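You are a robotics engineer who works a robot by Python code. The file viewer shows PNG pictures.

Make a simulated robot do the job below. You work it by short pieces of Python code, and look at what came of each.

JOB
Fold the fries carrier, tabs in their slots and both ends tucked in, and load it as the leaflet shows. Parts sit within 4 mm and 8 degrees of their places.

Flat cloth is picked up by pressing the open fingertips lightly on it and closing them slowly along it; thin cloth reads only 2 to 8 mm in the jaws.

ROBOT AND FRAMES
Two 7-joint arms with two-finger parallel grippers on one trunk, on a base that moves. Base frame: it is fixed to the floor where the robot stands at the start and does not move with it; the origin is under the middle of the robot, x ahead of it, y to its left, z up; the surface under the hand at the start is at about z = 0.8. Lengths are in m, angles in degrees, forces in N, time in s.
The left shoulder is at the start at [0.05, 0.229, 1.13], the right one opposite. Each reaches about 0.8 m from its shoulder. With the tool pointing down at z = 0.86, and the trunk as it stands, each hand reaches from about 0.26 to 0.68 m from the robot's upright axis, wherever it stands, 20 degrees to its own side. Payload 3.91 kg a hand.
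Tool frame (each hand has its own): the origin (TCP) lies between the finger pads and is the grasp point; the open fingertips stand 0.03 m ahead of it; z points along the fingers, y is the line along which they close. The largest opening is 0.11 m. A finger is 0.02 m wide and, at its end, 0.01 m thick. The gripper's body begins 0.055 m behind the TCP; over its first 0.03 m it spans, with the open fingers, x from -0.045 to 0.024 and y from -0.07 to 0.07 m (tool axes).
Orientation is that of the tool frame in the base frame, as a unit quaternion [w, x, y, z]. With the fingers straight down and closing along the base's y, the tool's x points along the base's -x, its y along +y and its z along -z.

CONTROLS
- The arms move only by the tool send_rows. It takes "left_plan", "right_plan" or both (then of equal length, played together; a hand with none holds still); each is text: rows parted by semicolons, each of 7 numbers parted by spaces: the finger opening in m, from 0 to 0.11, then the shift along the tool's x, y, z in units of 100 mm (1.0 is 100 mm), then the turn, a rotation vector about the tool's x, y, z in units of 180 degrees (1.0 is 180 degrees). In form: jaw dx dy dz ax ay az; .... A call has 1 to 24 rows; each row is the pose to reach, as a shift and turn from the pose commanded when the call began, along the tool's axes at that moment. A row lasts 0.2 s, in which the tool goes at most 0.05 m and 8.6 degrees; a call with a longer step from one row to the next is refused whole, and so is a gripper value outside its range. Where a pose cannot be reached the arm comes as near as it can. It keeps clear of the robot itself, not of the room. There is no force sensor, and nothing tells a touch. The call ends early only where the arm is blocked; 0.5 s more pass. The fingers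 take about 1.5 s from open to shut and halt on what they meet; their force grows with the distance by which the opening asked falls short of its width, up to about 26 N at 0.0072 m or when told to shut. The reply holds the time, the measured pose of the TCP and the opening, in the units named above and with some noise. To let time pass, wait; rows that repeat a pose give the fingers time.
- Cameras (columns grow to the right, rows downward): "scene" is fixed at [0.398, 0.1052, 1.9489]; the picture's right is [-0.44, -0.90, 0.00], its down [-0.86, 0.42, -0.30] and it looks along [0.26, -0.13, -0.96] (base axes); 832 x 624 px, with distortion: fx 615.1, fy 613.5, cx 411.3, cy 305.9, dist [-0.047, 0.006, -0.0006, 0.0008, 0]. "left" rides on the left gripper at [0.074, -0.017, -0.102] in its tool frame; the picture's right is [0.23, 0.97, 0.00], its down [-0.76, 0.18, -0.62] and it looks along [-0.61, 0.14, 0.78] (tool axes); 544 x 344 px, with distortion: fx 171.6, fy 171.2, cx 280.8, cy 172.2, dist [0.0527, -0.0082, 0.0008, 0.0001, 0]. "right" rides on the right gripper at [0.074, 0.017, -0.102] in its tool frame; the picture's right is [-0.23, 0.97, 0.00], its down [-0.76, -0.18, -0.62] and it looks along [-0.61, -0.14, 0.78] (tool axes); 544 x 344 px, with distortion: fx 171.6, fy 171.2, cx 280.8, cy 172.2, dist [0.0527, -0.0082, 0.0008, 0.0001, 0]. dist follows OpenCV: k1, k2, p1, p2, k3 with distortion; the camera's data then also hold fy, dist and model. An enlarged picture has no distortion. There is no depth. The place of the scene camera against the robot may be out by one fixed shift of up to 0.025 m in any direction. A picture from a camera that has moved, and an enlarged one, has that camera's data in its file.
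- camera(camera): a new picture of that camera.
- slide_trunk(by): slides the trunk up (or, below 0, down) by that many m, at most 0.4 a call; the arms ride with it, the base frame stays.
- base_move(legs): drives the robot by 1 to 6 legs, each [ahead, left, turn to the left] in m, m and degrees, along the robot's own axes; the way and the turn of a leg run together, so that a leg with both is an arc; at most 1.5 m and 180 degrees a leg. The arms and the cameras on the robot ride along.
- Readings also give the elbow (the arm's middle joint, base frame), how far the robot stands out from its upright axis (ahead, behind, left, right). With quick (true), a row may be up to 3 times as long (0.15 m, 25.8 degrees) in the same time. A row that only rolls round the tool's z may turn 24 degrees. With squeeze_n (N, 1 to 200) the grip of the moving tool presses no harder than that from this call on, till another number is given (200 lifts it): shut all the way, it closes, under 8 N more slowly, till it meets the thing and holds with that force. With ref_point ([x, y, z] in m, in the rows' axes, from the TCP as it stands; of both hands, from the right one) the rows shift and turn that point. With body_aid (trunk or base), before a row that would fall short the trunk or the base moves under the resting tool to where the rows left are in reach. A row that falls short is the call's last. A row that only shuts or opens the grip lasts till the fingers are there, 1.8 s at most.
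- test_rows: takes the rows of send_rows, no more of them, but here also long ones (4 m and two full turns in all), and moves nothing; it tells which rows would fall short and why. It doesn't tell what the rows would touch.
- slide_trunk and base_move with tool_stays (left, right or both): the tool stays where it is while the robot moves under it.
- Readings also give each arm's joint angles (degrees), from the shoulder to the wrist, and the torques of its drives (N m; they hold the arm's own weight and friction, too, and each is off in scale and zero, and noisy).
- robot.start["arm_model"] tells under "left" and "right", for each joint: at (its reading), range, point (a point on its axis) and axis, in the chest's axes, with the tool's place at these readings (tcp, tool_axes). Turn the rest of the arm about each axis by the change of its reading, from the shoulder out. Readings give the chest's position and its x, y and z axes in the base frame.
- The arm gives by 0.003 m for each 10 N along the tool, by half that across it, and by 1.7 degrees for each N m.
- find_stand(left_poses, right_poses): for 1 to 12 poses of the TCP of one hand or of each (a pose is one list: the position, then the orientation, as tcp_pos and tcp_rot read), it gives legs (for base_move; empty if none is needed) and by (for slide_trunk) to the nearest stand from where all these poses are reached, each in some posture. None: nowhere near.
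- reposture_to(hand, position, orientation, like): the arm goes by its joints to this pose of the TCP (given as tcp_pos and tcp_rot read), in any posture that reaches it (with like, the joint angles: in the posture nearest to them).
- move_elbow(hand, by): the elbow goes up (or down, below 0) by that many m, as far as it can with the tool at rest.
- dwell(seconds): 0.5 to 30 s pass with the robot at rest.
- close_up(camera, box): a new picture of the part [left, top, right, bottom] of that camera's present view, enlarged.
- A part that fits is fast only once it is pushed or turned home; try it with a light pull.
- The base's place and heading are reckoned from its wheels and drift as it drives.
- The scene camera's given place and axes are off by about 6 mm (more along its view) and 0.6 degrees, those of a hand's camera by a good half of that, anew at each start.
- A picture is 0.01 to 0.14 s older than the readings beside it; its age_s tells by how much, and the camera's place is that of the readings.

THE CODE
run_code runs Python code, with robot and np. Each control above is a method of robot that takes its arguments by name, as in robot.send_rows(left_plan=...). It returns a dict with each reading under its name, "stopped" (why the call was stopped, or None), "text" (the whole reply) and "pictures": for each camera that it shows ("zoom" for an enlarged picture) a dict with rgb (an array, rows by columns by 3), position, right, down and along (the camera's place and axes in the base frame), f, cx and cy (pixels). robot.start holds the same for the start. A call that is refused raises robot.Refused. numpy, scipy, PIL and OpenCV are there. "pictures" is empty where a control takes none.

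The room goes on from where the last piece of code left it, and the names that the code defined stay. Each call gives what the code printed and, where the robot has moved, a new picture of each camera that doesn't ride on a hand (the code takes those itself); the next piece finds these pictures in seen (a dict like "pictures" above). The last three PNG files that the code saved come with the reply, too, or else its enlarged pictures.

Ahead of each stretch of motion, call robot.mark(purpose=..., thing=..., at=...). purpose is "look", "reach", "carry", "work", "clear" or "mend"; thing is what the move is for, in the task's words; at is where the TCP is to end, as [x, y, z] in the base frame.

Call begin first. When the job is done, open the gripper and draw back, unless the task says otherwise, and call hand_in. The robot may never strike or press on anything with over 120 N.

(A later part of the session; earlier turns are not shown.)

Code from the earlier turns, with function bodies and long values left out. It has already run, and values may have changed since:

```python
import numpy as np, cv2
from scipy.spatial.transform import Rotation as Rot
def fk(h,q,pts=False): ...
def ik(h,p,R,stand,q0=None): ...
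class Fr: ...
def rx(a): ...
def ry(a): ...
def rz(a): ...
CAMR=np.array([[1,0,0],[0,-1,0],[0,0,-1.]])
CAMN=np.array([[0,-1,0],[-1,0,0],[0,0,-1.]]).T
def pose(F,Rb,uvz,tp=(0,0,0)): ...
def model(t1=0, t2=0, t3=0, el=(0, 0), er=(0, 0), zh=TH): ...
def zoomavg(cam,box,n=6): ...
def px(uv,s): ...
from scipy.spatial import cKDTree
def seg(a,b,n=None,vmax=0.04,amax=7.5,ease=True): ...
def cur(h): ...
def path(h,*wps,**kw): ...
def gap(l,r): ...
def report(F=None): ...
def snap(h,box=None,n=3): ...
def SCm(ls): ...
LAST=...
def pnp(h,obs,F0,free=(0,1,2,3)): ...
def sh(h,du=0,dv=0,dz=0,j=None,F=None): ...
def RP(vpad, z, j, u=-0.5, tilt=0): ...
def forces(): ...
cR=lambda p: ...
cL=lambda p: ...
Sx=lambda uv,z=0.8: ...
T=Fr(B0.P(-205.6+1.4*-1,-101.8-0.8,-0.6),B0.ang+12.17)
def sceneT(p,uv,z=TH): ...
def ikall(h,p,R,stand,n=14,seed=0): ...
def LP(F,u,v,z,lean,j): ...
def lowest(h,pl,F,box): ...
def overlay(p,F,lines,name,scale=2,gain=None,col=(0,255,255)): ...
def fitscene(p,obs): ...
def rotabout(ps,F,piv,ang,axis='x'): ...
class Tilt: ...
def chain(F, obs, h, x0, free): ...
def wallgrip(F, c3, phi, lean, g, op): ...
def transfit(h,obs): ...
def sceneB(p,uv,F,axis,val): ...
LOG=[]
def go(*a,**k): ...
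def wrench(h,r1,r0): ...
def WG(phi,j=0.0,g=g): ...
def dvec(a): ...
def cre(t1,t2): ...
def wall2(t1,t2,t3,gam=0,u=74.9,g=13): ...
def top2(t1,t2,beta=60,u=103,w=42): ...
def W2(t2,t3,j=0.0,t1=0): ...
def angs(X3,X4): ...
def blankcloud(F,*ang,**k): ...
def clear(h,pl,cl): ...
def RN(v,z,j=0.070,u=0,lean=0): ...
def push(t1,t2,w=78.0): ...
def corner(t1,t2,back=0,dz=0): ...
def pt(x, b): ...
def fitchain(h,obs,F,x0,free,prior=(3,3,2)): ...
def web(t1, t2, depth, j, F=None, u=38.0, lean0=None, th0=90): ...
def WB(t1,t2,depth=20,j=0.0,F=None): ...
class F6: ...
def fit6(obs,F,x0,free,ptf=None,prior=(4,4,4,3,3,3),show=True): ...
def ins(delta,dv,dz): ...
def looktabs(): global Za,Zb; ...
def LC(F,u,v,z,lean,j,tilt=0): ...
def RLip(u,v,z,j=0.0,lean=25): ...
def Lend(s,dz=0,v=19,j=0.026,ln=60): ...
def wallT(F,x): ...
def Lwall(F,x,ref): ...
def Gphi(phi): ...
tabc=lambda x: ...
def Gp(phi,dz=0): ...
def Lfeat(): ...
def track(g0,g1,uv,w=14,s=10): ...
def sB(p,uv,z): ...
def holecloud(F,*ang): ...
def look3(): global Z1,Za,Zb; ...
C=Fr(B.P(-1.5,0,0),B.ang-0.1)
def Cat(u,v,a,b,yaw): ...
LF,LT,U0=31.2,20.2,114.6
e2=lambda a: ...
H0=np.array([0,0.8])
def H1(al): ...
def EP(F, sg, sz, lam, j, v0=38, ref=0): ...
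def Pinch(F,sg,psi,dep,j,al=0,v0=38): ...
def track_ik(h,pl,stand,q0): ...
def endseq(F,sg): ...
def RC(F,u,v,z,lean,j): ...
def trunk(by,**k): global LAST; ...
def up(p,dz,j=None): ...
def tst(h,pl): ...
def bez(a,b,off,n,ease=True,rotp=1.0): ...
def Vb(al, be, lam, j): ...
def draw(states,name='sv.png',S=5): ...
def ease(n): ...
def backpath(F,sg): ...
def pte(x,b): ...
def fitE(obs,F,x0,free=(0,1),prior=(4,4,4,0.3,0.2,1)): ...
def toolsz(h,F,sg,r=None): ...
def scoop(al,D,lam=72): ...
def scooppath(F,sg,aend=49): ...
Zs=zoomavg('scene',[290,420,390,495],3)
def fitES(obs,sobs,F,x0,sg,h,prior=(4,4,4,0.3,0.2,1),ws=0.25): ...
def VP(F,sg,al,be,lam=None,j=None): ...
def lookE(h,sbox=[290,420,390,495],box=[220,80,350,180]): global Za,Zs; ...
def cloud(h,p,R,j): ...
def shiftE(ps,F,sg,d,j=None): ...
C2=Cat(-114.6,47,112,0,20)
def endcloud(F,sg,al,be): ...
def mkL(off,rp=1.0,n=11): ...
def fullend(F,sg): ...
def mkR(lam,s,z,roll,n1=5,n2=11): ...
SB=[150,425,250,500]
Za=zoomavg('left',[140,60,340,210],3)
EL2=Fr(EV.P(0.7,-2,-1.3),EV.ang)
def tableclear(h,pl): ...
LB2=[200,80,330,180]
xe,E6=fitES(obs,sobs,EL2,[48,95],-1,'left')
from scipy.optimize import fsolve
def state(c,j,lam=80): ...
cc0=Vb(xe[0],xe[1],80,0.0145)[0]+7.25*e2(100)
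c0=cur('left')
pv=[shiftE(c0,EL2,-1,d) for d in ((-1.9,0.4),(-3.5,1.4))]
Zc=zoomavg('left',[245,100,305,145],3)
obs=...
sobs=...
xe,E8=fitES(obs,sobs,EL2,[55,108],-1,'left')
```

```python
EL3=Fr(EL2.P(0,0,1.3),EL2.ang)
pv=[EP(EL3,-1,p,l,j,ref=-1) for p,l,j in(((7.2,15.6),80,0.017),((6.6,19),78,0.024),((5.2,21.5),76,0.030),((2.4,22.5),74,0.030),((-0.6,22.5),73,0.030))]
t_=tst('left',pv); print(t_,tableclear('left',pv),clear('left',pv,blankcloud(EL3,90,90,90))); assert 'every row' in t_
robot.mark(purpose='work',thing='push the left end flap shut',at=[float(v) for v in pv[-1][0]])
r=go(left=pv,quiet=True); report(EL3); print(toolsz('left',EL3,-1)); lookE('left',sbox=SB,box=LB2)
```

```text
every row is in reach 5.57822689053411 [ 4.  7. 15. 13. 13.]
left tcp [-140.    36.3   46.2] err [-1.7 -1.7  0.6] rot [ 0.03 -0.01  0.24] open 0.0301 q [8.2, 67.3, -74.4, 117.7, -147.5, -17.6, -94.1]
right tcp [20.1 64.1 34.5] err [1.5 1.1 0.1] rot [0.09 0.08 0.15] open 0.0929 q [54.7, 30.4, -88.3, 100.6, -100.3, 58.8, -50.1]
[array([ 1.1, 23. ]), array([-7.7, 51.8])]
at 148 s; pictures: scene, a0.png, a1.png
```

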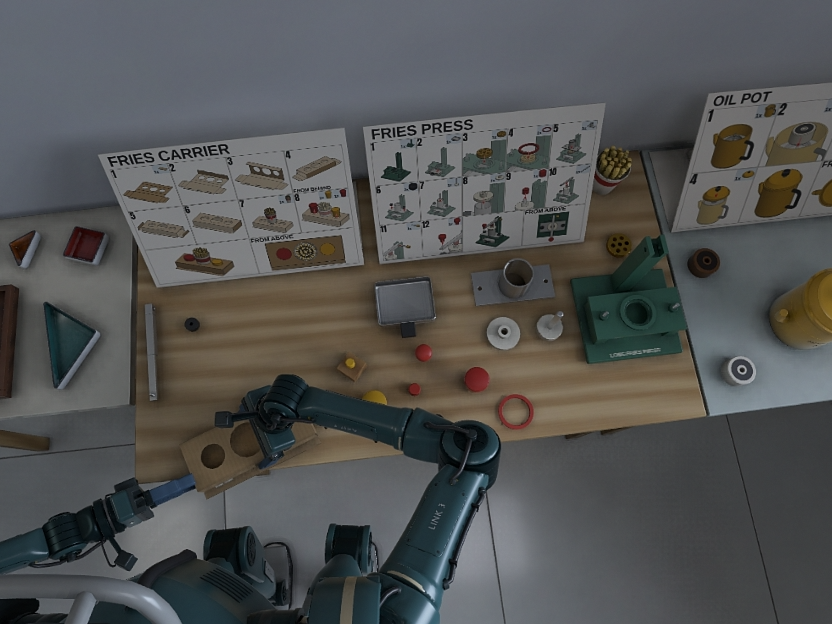

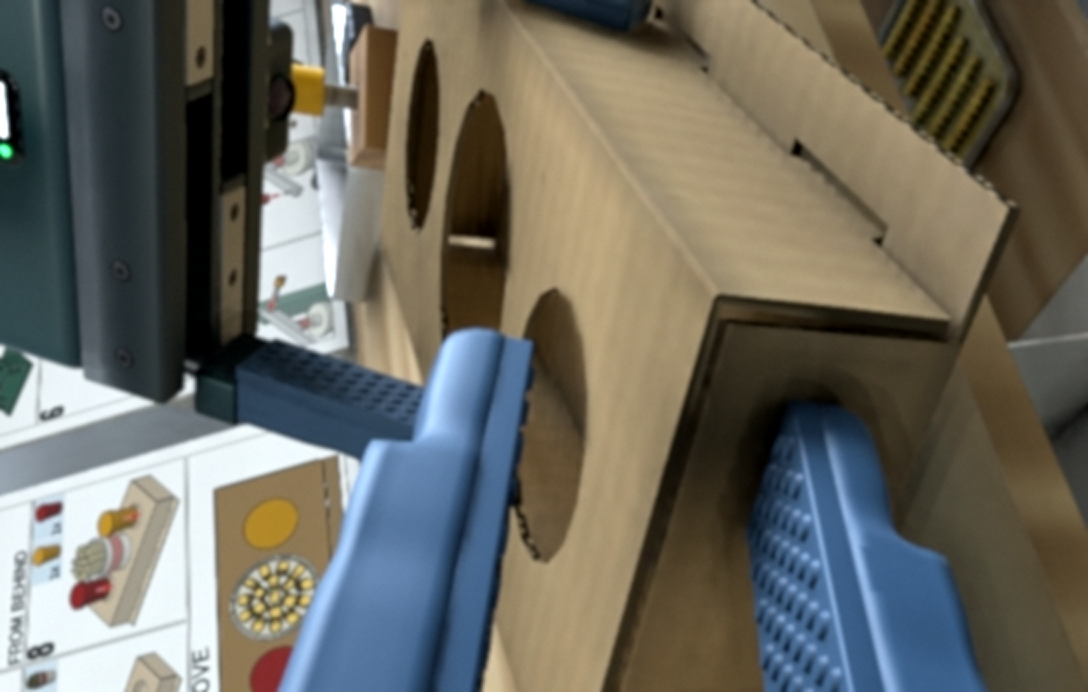

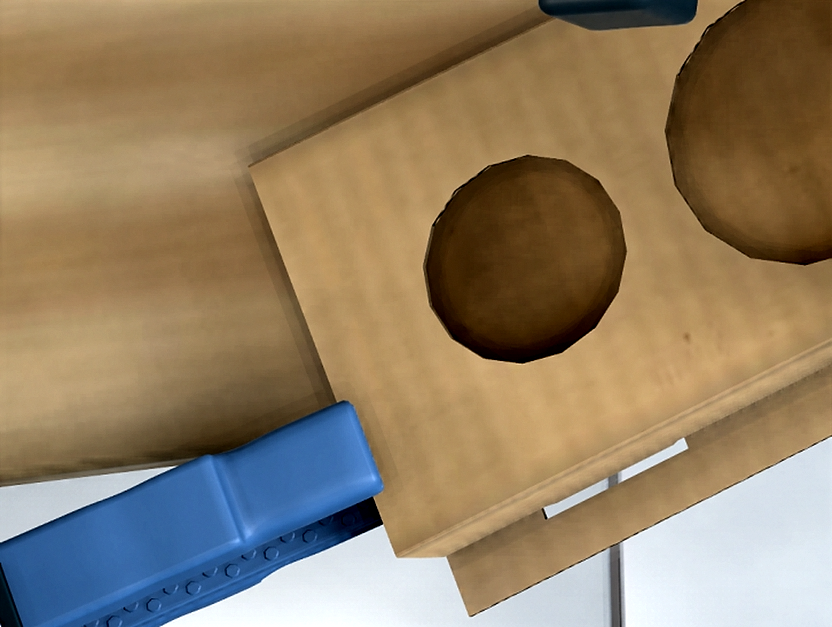

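```python
Zc=zoomavg('left',[270,105,330,150],3); overlay(cL(Zc),E6,[],'a0.png',gain=1.8)
obs=[(Za,px((1008,207),2),(0,-113,0)),(Za,px((952,341),2),('f',-1,0,16.8)),(Za,px((724,322),2),('f',-1,LF,16.8)),(Za,px((716,296),2),(2,-113,90.4))]
xe,E9=fitE(obs,EL3,[90,90],free=(0,),prior=(2,2,2,0.3,0.2,0.5))
overlay(cL(Zc),E9,SCm(model(90,90,90,el=(90,90),er=(90,90),zh=0.8)),'a1.png',gain=1.8)
wrench('left',LOG[-1],LOG[-2])
```

```text
res [-0.8  1.3  2.2  0.3  2.6 -1.7 -3.6  0.2  0.9  1.   0.3 -0.2 -0.4 -0.6] 
sd [0.87 0.92 0.68 0.26 0.19 0.44 1.11] angles [91.3 90. ]
left dtorque [-0.02 -1.21  0.5   0.08  0.04  0.04  0.01] F [-4.6  0.4  1.4] M [-0.505 -0.291 -1.426]
at 148 s; pictures: a0.png, a1.png
```

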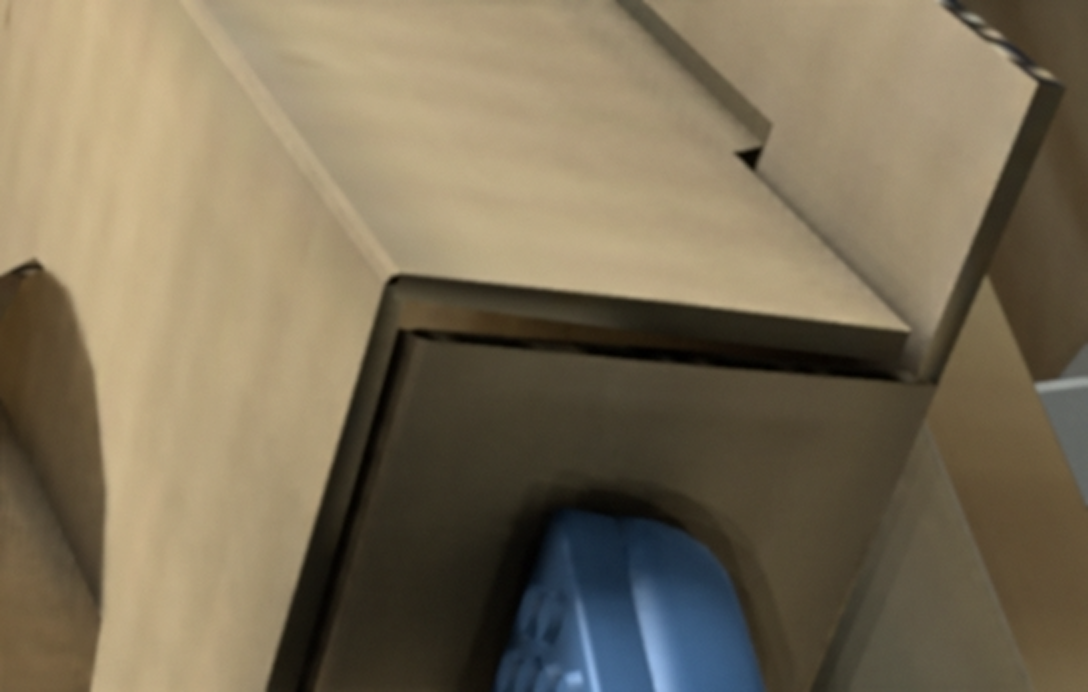

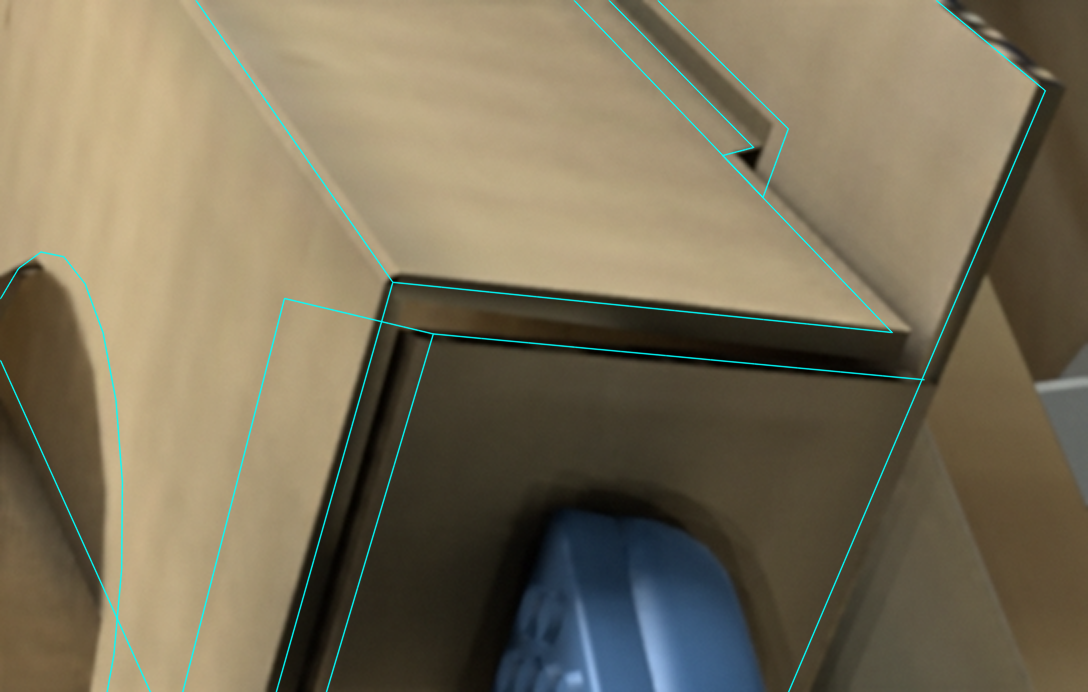

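```python
pv=path('left',EP(EL3,-1,(20,36),70,0.045,ref=-1)+(3,),ease=False)
robot.mark(purpose='clear',thing='left end flap',at=[float(v) for v in pv[-1][0]])
r=go(left=pv,quiet=True); report(EL3); lookE('left',sbox=SB,box=[200,80,350,200])
```

```text
left tcp [-154.4   37.9   68.1] err [ 0.7 -0.1  0.7] rot [ 0.11 -0.05  0.14] open 0.0452 q [6.7, 73.1, -71.9, 123.8, -144.9, -14.2, -95.2]
right tcp [19.5 64.2 34.5] err [0.9 1.2 0.1] rot [ 0.2   0.08 -0.05] open 0.0929 q [54.6, 30.3, -88.3, 100.6, -100.5, 58.7, -49.8]
at 149 s; pictures: scene, a0.png, a1.png
```

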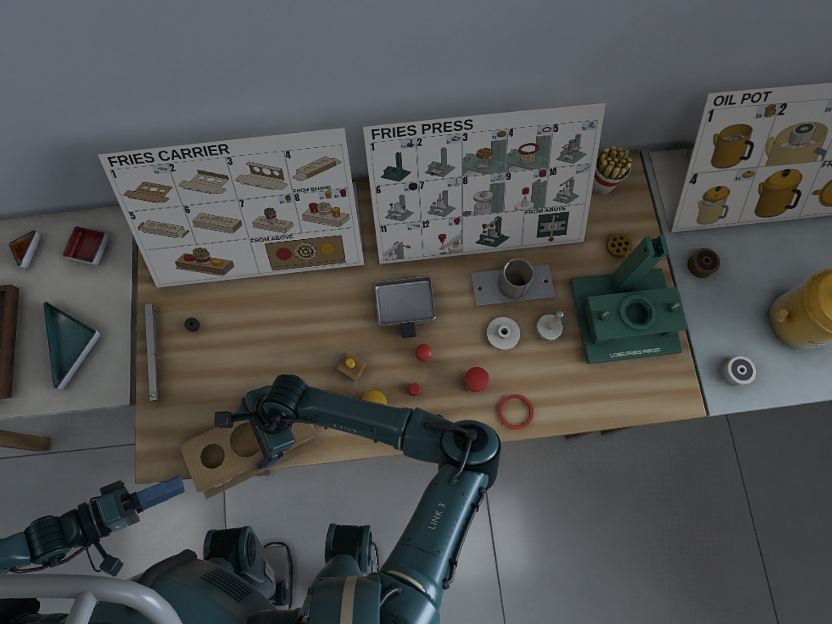

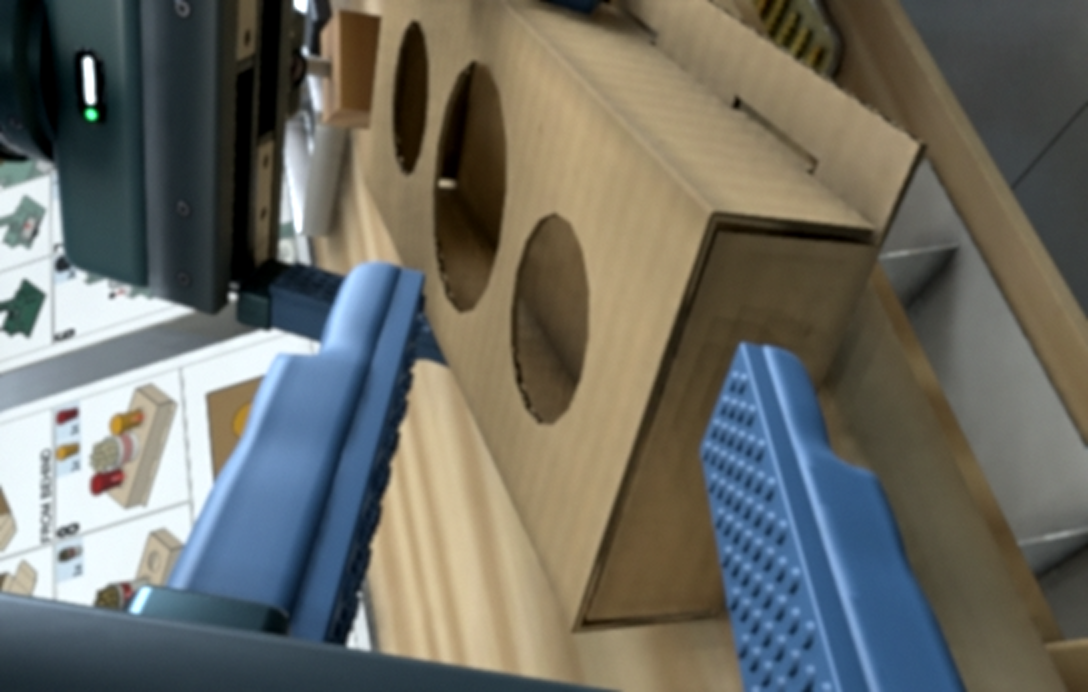

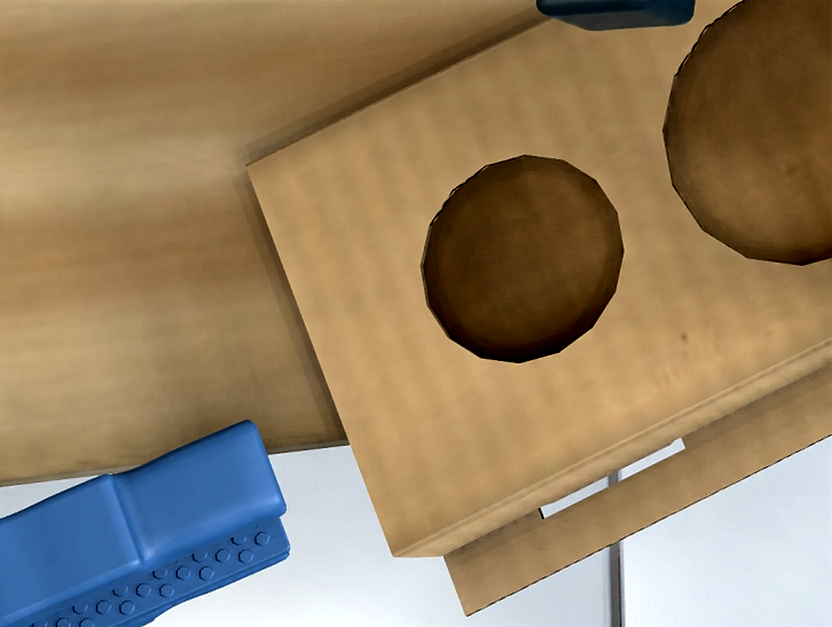

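```python
Zf=zoomavg('scene',[555,115,695,220],4); overlay(Zf,C,[],'a0.png',scale=1)
Zg=zoomavg('scene',[530,110,770,380],4); overlay(Zg,C,[],'a1.png',scale=1)
Zr=zoomavg('scene',[340,330,520,450],4); overlay(Zr,C,[],'a2.png',scale=1)
```

```text
at 149 s; pictures: a0.png, a1.png, a2.png
```

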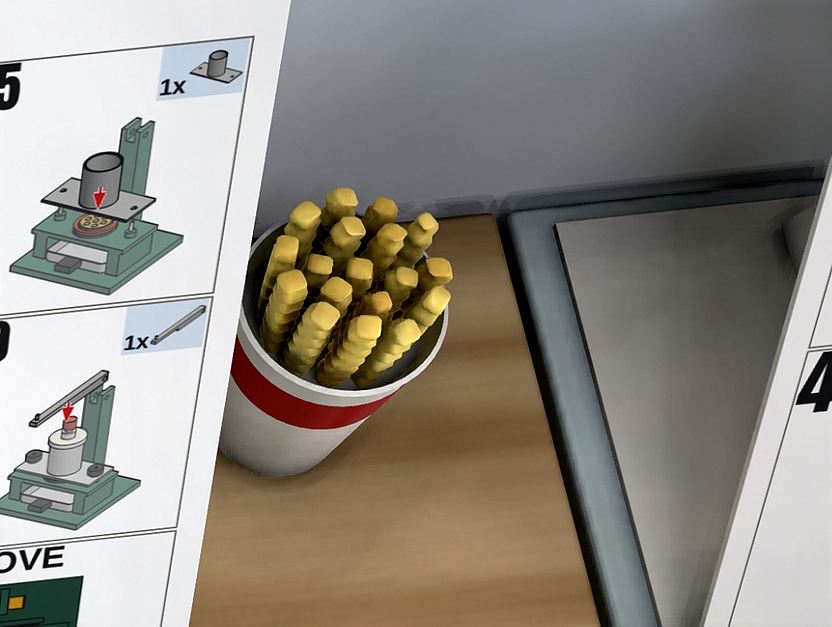

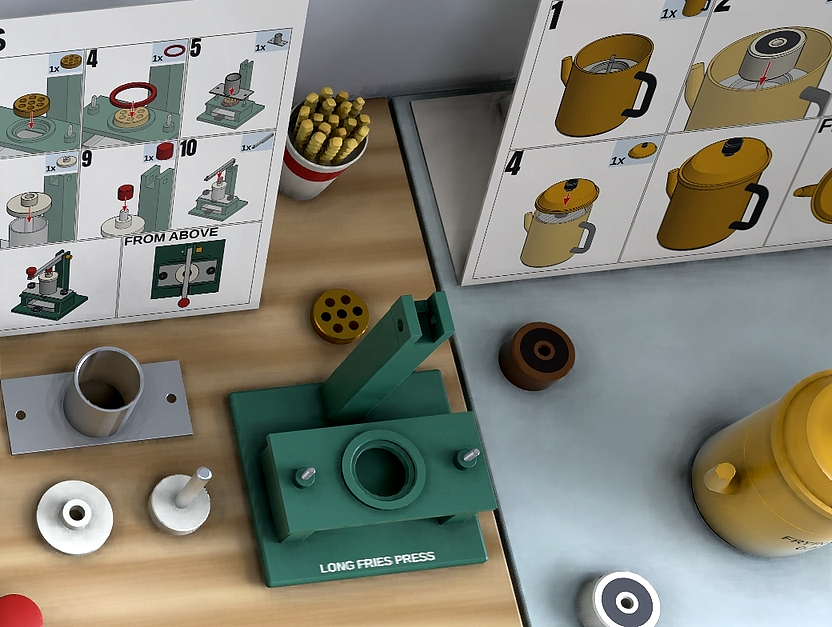

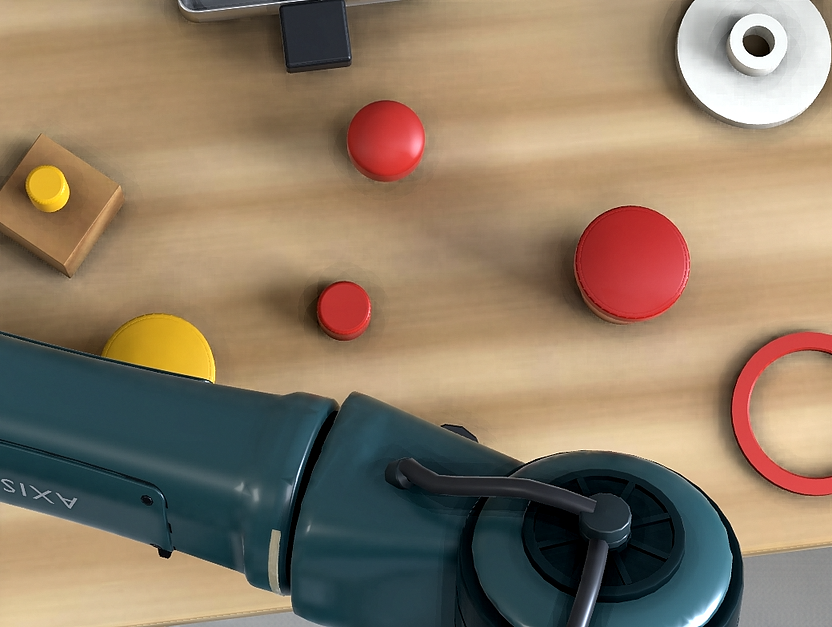

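```python
ps=robot.camera(camera='scene')['pictures']['scene']
def sT(p,uv,z): return np.round(sceneT(p,uv,z),1)
print('scene cam in T',np.round(T.inv(np.array(ps['position'])),0), 'by rays', )
A0,A1=sceneT(Zf,(343,305),0),sceneT(Zf,(343,305),100); print('rim centre ray',A0,A1)
for z in (70,80,90,100): print(z,'rim L,R,front',sT(Zf,(238,310),z),sT(Zf,(449,310),z),sT(Zf,(345,398),z))
print('base front',sT(Zf,(276,476),0),'base sides',sT(Zf,(222,452),0),sT(Zf,(322,458),0))
print('table back right',sT(Zf,(494,214),0),'table front right',sT(ps,(706,415),0))
print('leaflet BR',sT(Zg,(259,307),0),[ (z,sT(ps,(604.7,103.3),z)) for z in (240,260,280)])
print('oil BL',sT(Zg,(462,285),0),[ (z,sT(ps,(708,94),z)) for z in (240,260,280)])
print('press plate',[sT(Zg,uv,10) for uv in ((229,393),(440,370),(487,560),(266,585))])
print('column foot',[sT(Zg,uv,10) for uv in ((324,385),(330,420),(372,417))])
for z in (150,180,210,240): print('column top',z,[sT(Zg,uv,z) for uv in ((404,296),(446,292),(455,331),(412,337))])
print('die',sT(Zg,(340,314),8))
print('red lid',sT(Zr,(632,262),48),sT(Zr,(575,262),48),sT(Zr,(690,262),48),'yellow',sT(ps,(374,403),48))
```

```text
scene cam in T [ 517. -103. 1149.] by rays
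rim centre ray [1006.8438  549.5752    0.    ] [962.9573 495.3708 100.    ]
70 rim L,R,front [939.8 513.7  70. ] [1012.   505.7   70. ] [969.4 476.4  70. ]
80 rim L,R,front [935.7 508.3  80. ] [1007.3  500.3   80. ] [965.  471.3  80. ]
90 rim L,R,front [931.7 502.8  90. ] [1002.5  494.9   90. ] [960.7 466.2  90. ]
100 rim L,R,front [927.7 497.4 100. ] [997.8 489.6 100. ] [956.4 461.1 100. ]
base front [968.4 483.8   0. ] base sides [951.  495.5   0. ] [986.4 489.2   0. ]
table back right [1070.3  580.6    0. ] table front right [1073.     6.2    0. ]
leaflet BR [909.5 383.2   0. ] [(240, array([913.2, 543.4, 240. ])), (260, array([904.1, 529.8, 260. ])), (280, array([895.1, 516.2, 280. ]))]
oil BL [1095.9  384.     0. ] [(240, array([1102.6,  544.3,  240. ])), (260, array([1089.3,  530.8,  260. ])), (280, array([1076.1,  517.1,  280. ]))]
press plate [array([864.1, 302. ,  10. ]), array([1052.3,  302.6,   10. ]), array([1052.2,  130.9,   10. ]), array([863. , 130.4,  10. ])]
column foot [array([948.2, 300.1,  10. ]), array([946.7, 267.8,  10. ]), array([983.5, 266.5,  10. ])]
column top 150 [array([970.9, 320.2, 150. ]), array([1004.5,  319.8,  150. ]), array([1003.8,  286.9,  150. ]), array([969.4, 285.7, 150. ])]
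column top 180 [array([956.9, 308.4, 180. ]), array([989.3, 308.1, 180. ]), array([988.7, 276. , 180. ]), array([955.4, 274.8, 180. ])]
column top 210 [array([942.9, 296.6, 210. ]), array([974.3, 296.3, 210. ]), array([973.7, 265.2, 210. ]), array([941.3, 264.1, 210. ])]
column top 240 [array([928.7, 284.7, 240. ]), array([959.2, 284.5, 240. ]), array([958.6, 254.5, 240. ]), array([927.3, 253.3, 240. ])]
die [977.  365.3   8. ]
red lid [644.1 116.1  48. ] [621.6 118.5  48. ] [667.  113.5  48. ] yellow [452.7  93.2  48. ]
at 149 s; pictures: none, as the robot has not moved
```

```python
print(robot.start.get('stands out'), LAST['stands out'])
print('wheels',[sT(ps,uv,-720) for uv in ((232,513),(348,524),(207,535),(372,545))],'things under right',[sT(ps,uv,z) for uv in ((567,438),(628,432)) for z in (-800,-500)])
def boxpts(a0,a1,b0,b1,z0,z1,st=6):
    ax=[np.linspace(x,y,max(2,int(abs(y-x)/st)+1)) for x,y in((a0,a1),(b0,b1),(z0,z1))]
    g=np.stack(np.meshgrid(*ax,indexing='ij'),-1); m=np.zeros(g.shape[:3],bool); m[[0,-1]]=True; m[:,[0,-1]]=True; m[:,:,[0,-1]]=True
    return g[m]
def leaf(a0,a1):
    A,K=np.meshgrid(np.arange(a0,a1+1,5),np.linspace(0,1,60)); return np.c_[A.ravel(),383+150*K.ravel(),258*K.ravel()]
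ENV={'leafL':leaf(620,910),'leafR':leaf(1091,1300),'wall':boxpts(800,1200,582,583,0,500,8),'column':boxpts(944,984,264,302,0,207),
     'press':boxpts(864,1054,130,302,0,100),'die':boxpts(950,1004,338,392,0,16),'brown':boxpts(1105,1170,270,335,0,60),'pot':boxpts(1215,1400,60,240,0,220,10),'tube':boxpts(735,795,285,345,0,90),'table':boxpts(800,1200,0,580,-1,0,10)}
ENVT={k:cKDTree(v) for k,v in ENV.items()}
CUP=np.array([972.5,507.5])
def FG(F,cup,pitch,yaw,zc,over,j):
    # fingers cross the cup's axis at height zc and end 'over' mm beyond it
    return pose(F,rz(yaw)@rx(pitch)@CAMN,(cup[0],cup[1],zc),(0,0,30-over))+(j,)
def envclear(P,r=0):
    return {k:round(t.query(P)[0].min()-r) for k,t in ENVT.items()}
for pitch in (25,35,45,55):
    for yaw in (0,15,25,35,45):
        g=FG(T,CUP,pitch,yaw,58,10,0.092); c=envclear(T.inv(cloud('right',*g))); print(pitch,yaw,{k:v for k,v in c.items() if v<40})
```

```text
[0.44, 0.295, 0.465, 0.473] [0.432, 0.295, 0.586, 0.426]
wheels [array([ -28.4,  -69.5, -720. ]), array([ 309.1, -135.7, -720. ]), array([-103.8, -123.8, -720. ]), array([ 373.3, -201.2, -720. ])] things under right [array([1010.1,   42.3, -800. ]), array([ 931.9,   24.6, -500. ]), array([1207.1,   38.1, -800. ]), array([1098.7,   21. , -500. ])]
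25 0 {'leafL': 1}
25 15 {'leafL': 1, 'leafR': 34}
25 25 {'leafL': 5, 'leafR': 26, 'wall': 39}
25 35 {'leafL': 9, 'leafR': 15, 'wall': 32}
25 45 {'leafL': 17, 'leafR': 7, 'wall': 26}
35 0 {'leafL': 2, 'column': 29, 'press': 39}
35 15 {'leafL': 3, 'leafR': 31, 'column': 25, 'press': 37}
35 25 {'leafL': 7, 'leafR': 21, 'wall': 38, 'column': 31}
35 35 {'leafL': 17, 'leafR': 8, 'wall': 31}
35 45 {'leafL': 28, 'leafR': 2, 'wall': 25}
45 0 {'leafL': 1, 'column': 2, 'press': 20}
45 15 {'leafL': 4, 'leafR': 29, 'column': 3, 'press': 18}
45 25 {'leafL': 13, 'leafR': 16, 'wall': 38, 'column': 24, 'press': 23}
45 35 {'leafL': 26, 'leafR': 6, 'wall': 31, 'press': 34}
45 45 {'leafL': 34, 'leafR': 3, 'wall': 25}
55 0 {'leafL': 1, 'column': 2, 'press': 16, 'die': 20, 'table': 37}
55 15 {'leafL': 7, 'leafR': 26, 'column': 3, 'press': 14, 'die': 20, 'table': 36}
55 25 {'leafL': 20, 'leafR': 13, 'wall': 38, 'column': 25, 'press': 20, 'die': 20, 'table': 36}
55 35 {'leafL': 30, 'leafR': 3, 'wall': 31, 'press': 31, 'die': 35, 'brown': 30, 'table': 36}
55 45 {'leafL': 36, 'leafR': 3, 'wall': 25, 'brown': 26, 'table': 36}
at 149 s; pictures: none, as the robot has not moved
```

```python
def standT(a,b,hd,zc): p=T.P(a,b,0); return (p[0],p[1],T.ang+hd,zc)
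print('now',T.inv(np.array([0.3346,0.4579,0.8])),-23.9-T.ang)
def armpts(h,q,st):
    p,R,P=fk(h,q,True); Rz=rz(st[2]); W=P@Rz.T+np.array([st[0],st[1],st[3]]); return W
def armclear(h,q,st):
    W=T.inv(armpts(h,q,st)); pts=np.vstack([np.linspace(W[1],W[3],20),np.linspace(W[3],W[5],20)])
    return min(envclear(pts,58).values()),np.round(W[3]),np.round(W[5])
g=FG(T,CUP,45,26,60,8,0.092)
for a,b,hd,zc in [(800,-280,-4,1.22),(800,-280,-4,1.12),(850,-280,-4,1.22),(850,-280,-4,1.12),(850,-250,-4,1.22),(850,-250,-4,1.12),(820,-260,5,1.22),(820,-260,5,1.15),(780,-260,10,1.15),(850,-260,10,1.22)]:
    st=standT(a,b,hd,zc); q,e=ik('right',g[0],g[1],st,[90,20,-100,60,-60,30,-60])
    print((a,b,hd,zc),np.round(q),round(e,1),armclear('right',q,st))
```

```text
now [ 205.3194 -280.1958    0.1   ] -4.394256330393112
(800, -280, -4, 1.22) [  77.   10. -113.   36.  -90.   17. -169.] 65.6 (-30, array([1090.,   49.,  341.]), array([1009.,  309.,  215.]))
(800, -280, -4, 1.12) [  85.   15. -109.   44.  -90.   26. -169.] 52.6 (-24, array([1113.,   52.,  290.]), array([1012.,  323.,  206.]))
(850, -280, -4, 1.22) [  76.    5. -112.   32.  -90.   18. -169.] 60.2 (-21, array([1109.,   52.,  335.]), array([1019.,  312.,  216.]))
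(850, -280, -4, 1.12) [  84.    8. -107.   39.  -90.   27. -169.] 45.1 (-14, array([1130.,   59.,  284.]), array([1021.,  328.,  207.]))
(850, -250, -4, 1.22) [  76.    7. -112.   36.  -90.   18. -169.] 37.4 (-7, array([1122.,   81.,  338.]), array([1024.,  336.,  213.]))
(850, -250, -4, 1.12) [  85.   12. -107.   45.  -90.   28. -169.] 23.9 (2, array([1147.,   86.,  288.]), array([1027.,  350.,  208.]))
(820, -260, 5, 1.22) [  77.   23. -112.   45.  -90.   17. -169.] 24.8 (1, array([1125.,  100.,  346.]), array([1025.,  350.,  211.]))
(820, -260, 5, 1.15) [  84.   28. -109.   52.  -90.   24. -169.] 16.4 (8, array([1145.,  101.,  312.]), array([1029.,  358.,  209.]))
(780, -260, 10, 1.15) [  85.   41. -112.   60.  -90.   22. -169.] 16.9 (6, array([1139.,  104.,  323.]), array([1027.,  359.,  209.]))
(850, -260, 10, 1.22) [  76.   28. -110.   46.  -90.   18. -169.] 8.2 (16, array([1144.,  120.,  345.]), array([1034.,  365.,  210.]))
at 149 s; pictures: none, as the robot has not moved
```

```python
Zw=zoomavg('scene',[170,470,420,624],3); overlay(Zw,C,[],'a0.png',scale=1)
Zl=zoomavg('scene',[520,380,760,520],3); overlay(Zl,C,[],'a1.png',scale=1)
pl_=snap('left'); overlay(cL(pl_),C,[],'a2.png')
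CAMA=rz(180)@CAMN
def FG(F,cup,pitch,yaw,zc,over,j): return pose(F,rz(yaw)@rx(pitch)@CAMA,(cup[0],cup[1],zc),(0,0,30-over))+(j,)
for pitch in (40,50,60):
    for yaw in (15,22,28,35):
        g=FG(T,CUP,pitch,yaw,58,8,0.092); c=envclear(T.inv(cloud('right',*g))); print(pitch,yaw,{k:v for k,v in c.items() if v<40})
for pitch in (45,55):
  g=FG(T,CUP,pitch,25,58,8,0.092)
  for a,b,hd,zc in [(850,-280,-4,1.12),(850,-280,0,1.15),(850,-260,0,1.15),(850,-280,8,1.15),(850,-280,8,1.22),(870,-270,5,1.12),(870,-270,12,1.18)]:
    st=standT(a,b,hd,zc); q,e=ik('right',g[0],g[1],st,[90,20,-100,60,-90,30,0])
    print(pitch,(a,b,hd,zc),np.round(q),round(e,1),armclear('right',q,st))
```

```text
40 15 {'leafL': 4, 'leafR': 30, 'column': 7}
40 22 {'leafL': 7, 'leafR': 20, 'column': 15}
40 28 {'leafL': 14, 'leafR': 15, 'wall': 37, 'column': 35}
40 35 {'leafL': 23, 'leafR': 8, 'wall': 32}
50 15 {'leafL': 5, 'leafR': 27, 'column': 1}
50 22 {'leafL': 14, 'leafR': 17, 'column': 14}
50 28 {'leafL': 22, 'leafR': 11, 'wall': 37, 'column': 34}
50 35 {'leafL': 29, 'leafR': 5, 'wall': 32}
60 15 {'leafL': 11, 'leafR': 25, 'column': 1, 'press': 11, 'die': 35}
60 22 {'leafL': 21, 'leafR': 14, 'column': 14, 'press': 12, 'die': 35}
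60 28 {'leafL': 27, 'leafR': 5, 'wall': 38, 'column': 34, 'press': 14, 'die': 35}
60 35 {'leafL': 31, 'leafR': 3, 'wall': 33, 'press': 18, 'die': 36}
45 (850, -280, -4, 1.12) [ 79.  -5. -78.   8. -86.  37. -27.] 17.0 (-1, array([1059.,   58.,  263.]), array([1036.,  353.,  208.]))
45 (850, -280, 0, 1.15) [ 76.  -0. -77.   8. -84.  35. -29.] 7.9 (1, array([1057.,   71.,  278.]), array([1036.,  363.,  209.]))
45 (850, -260, 0, 1.15) [ 76.  10. -89.  29. -88.  33. -10.] 0.0 (12, array([1115.,   89.,  276.]), array([1036.,  372.,  208.]))
45 (850, -280, 8, 1.15) [ 76.  24. -91.  39. -92.  31.  -2.] 0.0 (15, array([1135.,   97.,  280.]), array([1036.,  372.,  208.]))
45 (850, -280, 8, 1.22) [ 68.  12. -82.  17. -79.  28. -27.] 0.0 (7, array([1076.,   92.,  310.]), array([1036.,  372.,  208.]))
45 (870, -270, 5, 1.12) [ 80.  19. -92.  41. -95.  34.   3.] 0.0 (18, array([1151.,  100.,  266.]), array([1036.,  372.,  208.]))
45 (870, -270, 12, 1.18) [  74.   30.  -94.   48. -101.   27.   12.] 0.0 (21, array([1164.,  116.,  302.]), array([1036.,  372.,  208.]))
55 (850, -280, -4, 1.12) [ 76.  -4. -75.   8. -76.  28. -39.] 2.2 (7, array([1064.,   56.,  249.]), array([1046.,  348.,  180.]))
55 (850, -280, 0, 1.15) [ 72.   8. -83.  23. -80.  22. -25.] 0.0 (12, array([1103.,   66.,  258.]), array([1046.,  350.,  180.]))
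55 (850, -260, 0, 1.15) [ 74.  17. -91.  40. -95.  19.  -1.] 0.0 (17, array([1148.,   80.,  264.]), array([1046.,  350.,  180.]))
55 (850, -280, 8, 1.15) [  73.   28.  -92.   47. -101.   18.    8.] 0.0 (15, array([1161.,   87.,  269.]), array([1046.,  350.,  180.]))
55 (850, -280, 8, 1.22) [ 64.  20. -82.  30. -81.  15. -23.] 0.0 (14, array([1117.,   81.,  293.]), array([1046.,  350.,  180.]))
55 (870, -270, 5, 1.12) [  77.   24.  -93.   50. -107.   22.   16.] 0.0 (-8, array([1179.,   91.,  254.]), array([1046.,  350.,  180.]))
55 (870, -270, 12, 1.18) [  67.   34.  -86.   54. -122.   18.   25.] 0.0 (6, array([1184.,  102.,  277.]), array([1046.,  350.,  180.]))
at 149 s; pictures: a0.png, a1.png, a2.png
```

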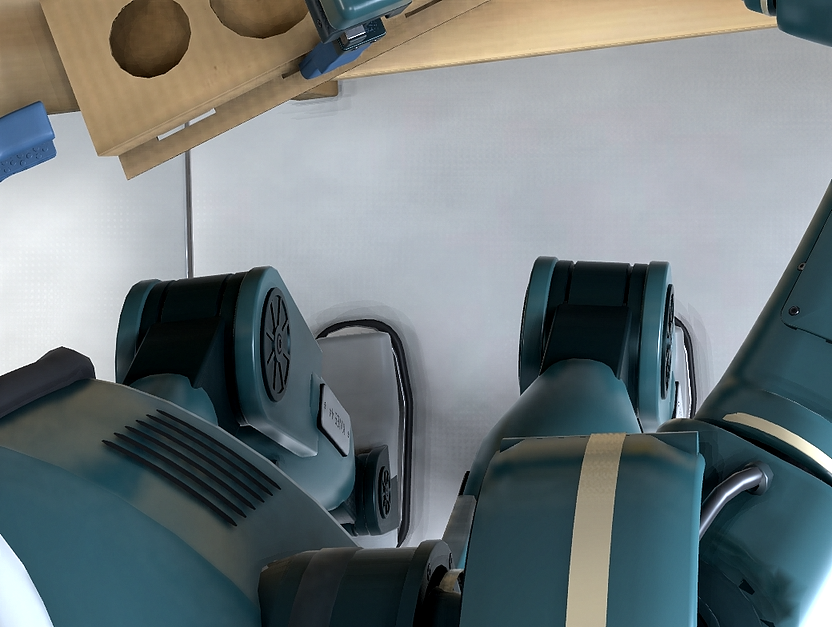

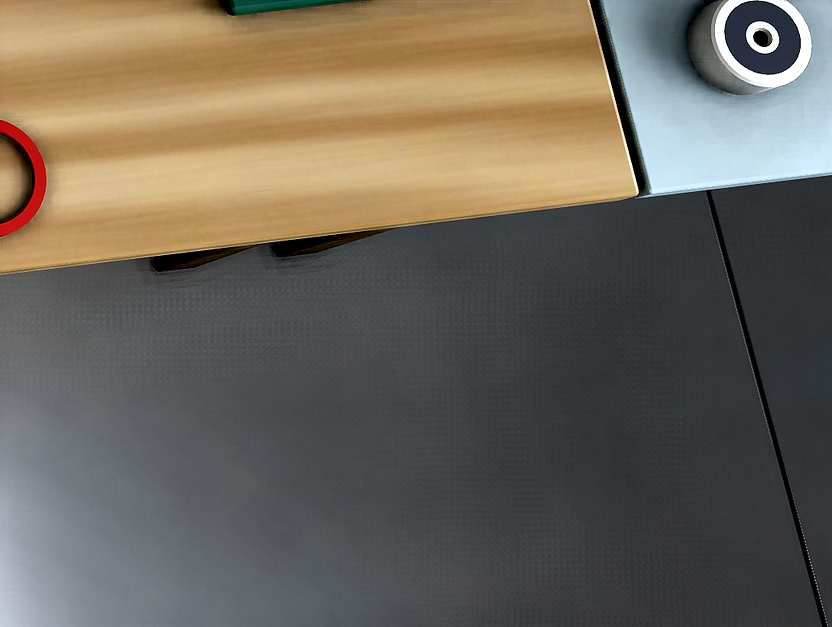

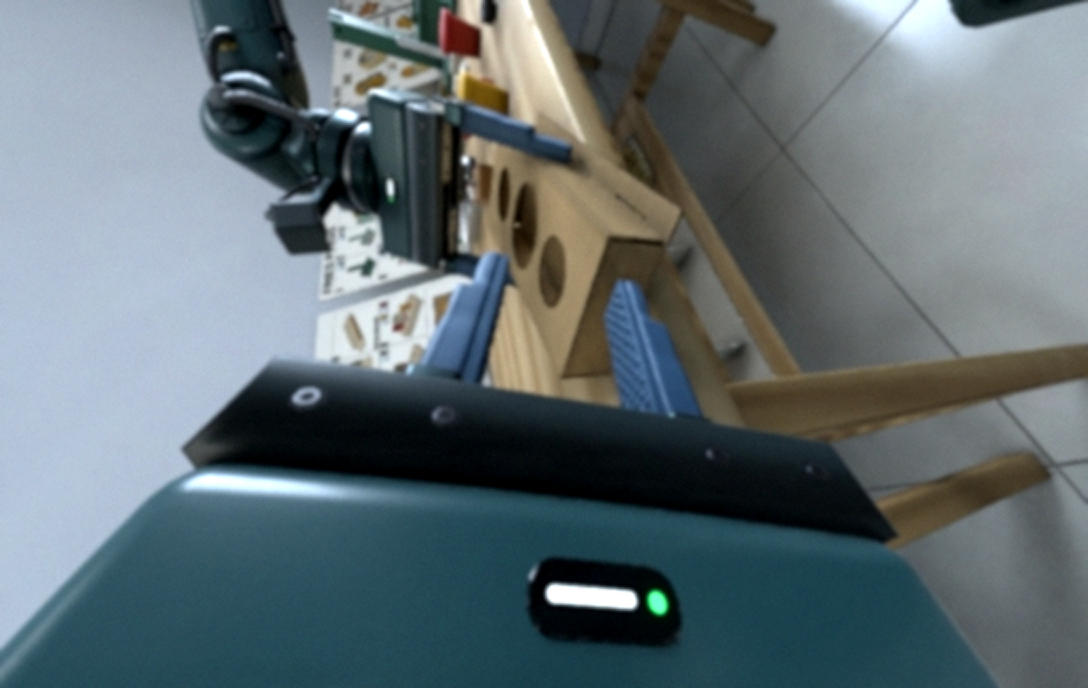

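```python
S2=(840,-248,10); st2=standT(*S2,1.2214); st1=standT(205.3,-280.2,-4.39,1.2214)
def restand(ps,sa,sb):
    Q=rz(sb[2]-sa[2]); oa=np.array([sa[0],sa[1],sa[3]]); ob=np.array([sb[0],sb[1],sb[3]])
    return (ob+Q@(ps[0]-oa),Q@ps[1])+tuple(ps[2:])
RED=np.array([644.1,116.1]); YEL=np.array([452.7,93.2])
def VG(F,c,z,j,Rb,yaw=0): return pose(F,rz(yaw)@Rb,(c[0],c[1],z),(0,0,30))+(j,)
g=FG(T,CUP,48,27,58,8,0.092)
for s in (0,100,200,300):
    p=g[0]-g[1][:,2]*s/1000; q,e=ik('right',p,g[1],st2,[70,20,-90,60,-90,30,0]); print(s,np.round(q),round(e,1),armclear('right',q,st2),{k:v for k,v in envclear(T.inv(cloud('right',p,g[1],0.092))).items() if v<40})
C3=Cat(0,60,250,92,0)
Ltr=restand(VG(T,RED,115,0.07,CAMR,10),st2,st1); print('L travel in T',T.inv(Ltr[0]))
tg=RC(C3,15,60,4.2,30,0.0)
pr=path('right',up(cur('right'),5)+(1,),up(tg,5)+(5,),up(tg,-0.3)+(2,))
w=EP(EL3,-1,(25,100),30,0.06,v0=45); w=(w[0],w[1]@rz(-15),0.06)
pl=path('left',w+(6,),Ltr+(9,),ease=False)
print([round(np.degrees(Rot.from_matrix(a[1].T@b[1]).magnitude()),1) for a,b in zip([cur('left')]+pl,pl)])
Rtr=RC(C3,75,60,130,30,0.092)
pr2=pr+seg(pr[-1],RC(C3,42,60,56,30,0.11),3)+seg(RC(C3,42,60,56,30,0.11),Rtr,4)
go(left=pl,right=pr2,test=True)
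```

```text
0 [  66.   32.  -88.   49. -102.   21.    4.] 0.0 (24, array([1159.,  113.,  311.]), array([1044.,  367.,  200.])) {'leafL': 19, 'leafR': 13, 'wall': 38, 'column': 31}
100 [  65.   52.  -81.   82. -123.   32.   26.] 0.0 (37, array([1253.,   67.,  337.]), array([1078.,  301.,  267.])) {'leafR': 21, 'column': 17}
200 [  67.   68.  -78.  104. -123.   39.   31.] 0.0 (74, array([1311.,   13.,  373.]), array([1112.,  235.,  334.])) {'column': 22}
300 [  74.   83.  -77.  120. -114.   44.   29.] 0.0 (126, array([1349.,  -53.,  411.]), array([1145.,  168.,  401.])) {}
L travel in T [106.0325 121.1622 145.    ]
[np.float64(7.1), np.float64(7.1), np.float64(7.1), np.float64(7.1), np.float64(7.1), np.float64(7.1), np.float64(6.5), np.float64(6.5), np.float64(6.5), np.float64(6.5), np.float64(6.5), np.float64(6.5), np.float64(6.5), np.float64(6.5), np.float64(6.5)]
rows 15 hand gap 0.07 12
left hand would fall short: row 5, 6, 7, 8, 9 (row 5: joint 4 at its end (1 is at the shoulder); short by 0.009 m and 6.0 degrees; another posture of the arm reaches the last pose; with body_aid the robot looks for a place from which the rows are in reach)
at 149 s; pictures: scene
```

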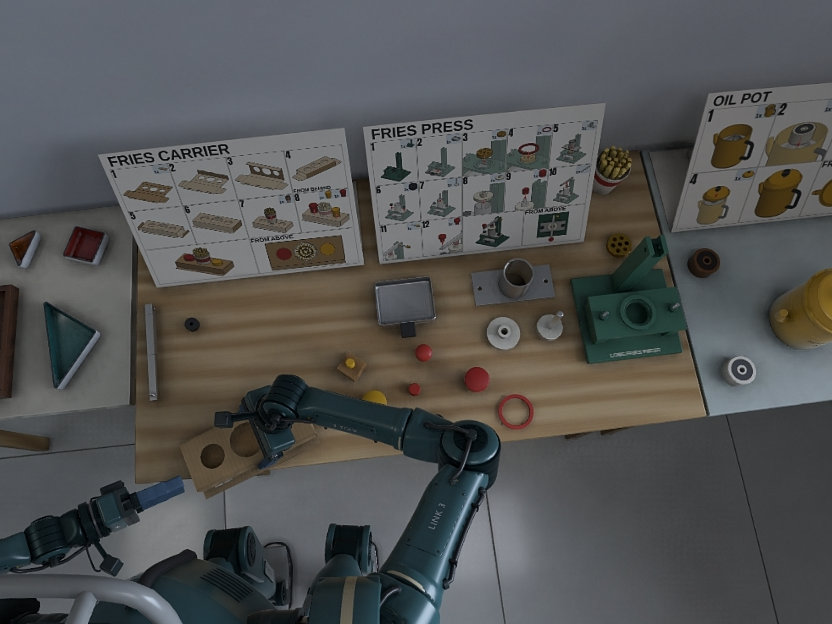

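```python
def maxrot(h,pl): return round(max(np.degrees(Rot.from_matrix(a[1].T@b[1]).magnitude()) for a,b in zip([cur(h)]+pl,pl)),1)
def maxstep(h,pl): return round(1000*max(np.linalg.norm(a[0]-b[0]) for a,b in zip([cur(h)]+pl,pl)),1)
for a,b,z,lam,roll in [(75,70,95,35,-15),(75,90,95,35,-25),(70,60,90,40,-10),(80,100,100,30,-35)]:
    R_=C2.M@ry(-lam)@CAMN@rz(roll); w=(T.P(a,b,z)-R_[:,2]*0.03,R_,0.06)
    pl=path('left',w+(6,),Ltr+(8,),ease=False)
    Lred=restand(VG(T,RED,38,0.07,CAMR,10),st2,st1)
    print((a,b,z,lam,roll),maxrot('left',pl),tst('left',pl+[Lred,VG(C3,(-66.8,60),38.5,0.05,CAMR)])[:90],clear('left',pl,blankcloud(C2,90,90,90)).min(),round(min(gap(x,y) for x,y in zip(pl,pr2)),3))
```

```text
(75, 70, 95, 35, -15) 7.6 every row is in reach 20.0 0.067
(75, 90, 95, 35, -25) 7.1 every row is in reach 19.0 0.068
(70, 60, 90, 40, -10) 8.4 every row is in reach 21.0 0.068
(80, 100, 100, 30, -35) 8.8 every row is in reach 18.0 0.066
at 149 s; pictures: scene
```

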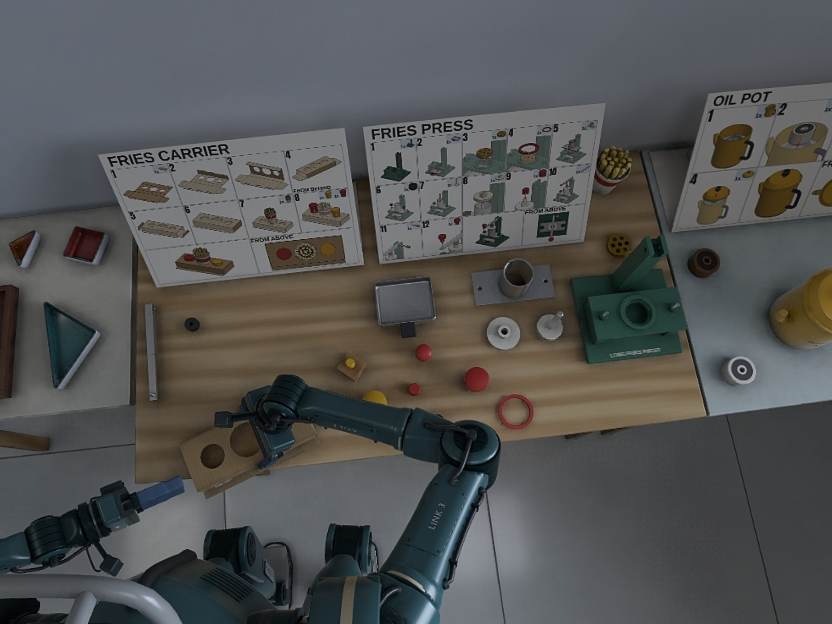

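```python
R_=C2.M@ry(-35)@CAMN@rz(-25); w=(T.P(75,90,95)-R_[:,2]*0.03,R_,0.07)
pl=path('left',w+(8,),Ltr+(7,),ease=False); pl=[p[:2]+(0.07,) for p in pl]
print(maxrot('left',pl),maxstep('left',pl))
robot.mark(purpose='carry',thing='folded fries carrier onto the table',at=[float(v) for v in pr[-1][0]])
r=go(right=pr,left=pl[:8],quiet=True); report(C3)
r=go(right=[cur('right')[:2]+(0.11,)],quiet=True); print(r['right_opening'])
pr3=path('right',RC(C3,42,60,56,30,0.11)+(3,),Rtr+(4,),ease=False); pr3=[p[:2]+(0.11 if i<4 else 0.092,) for i,p in enumerate(pr3)]
robot.mark(purpose='clear',thing='fries carrier',at=[float(v) for v in pr3[-1][0]])
r=go(right=pr3,left=pl[8:],quiet=True); report(T)
pr_=snap('right'); pr_['cam']='right'; overlay(cR(pr_),C3,SCm(model(90,90,90,el=(90,90),er=(90,90),zh=0.8)),'r.png')
pl_=snap('left'); pl_['cam']='left'; overlay(cL(pl_),C3,[],'l.png')
Zs=zoomavg('scene',[180,370,400,480],3); overlay(Zs,C,[],'a1.png',scale=1)
```

```text
7.6 15.3
left tcp [-190.4   52.6  120.5] err [0.7 0.5 0.9] rot [-0.36  0.03  0.08] open 0.0701 q [34.7, 68.6, -60.3, 129.4, -112.1, 49.5, -76.0]
right tcp [20.6 63.  35.1] err [-0.8  3.   0.2] rot [-0.03  0.1  -0.05] open 0.0929 q [52.9, 36.9, -85.1, 103.1, -106.9, 53.5, -33.0]
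0.1098
left tcp [106.5 121.2 146. ] err [ 0.5 -0.   1. ] rot [ 0.09 -0.07  0.32] open 0.0701 q [54.4, 35.6, -64.8, 113.6, -115.4, 103.0, -21.2]
right tcp [330.8  92.3 161.6] err [-0.6  0.3  0.6] rot [ 0.12  0.13 -0.09] open 0.0921 q [63.4, 50.6, -77.5, 117.0, -92.8, 64.1, -33.3]
at 153 s; pictures: scene, r.png, l.png, a1.png
```

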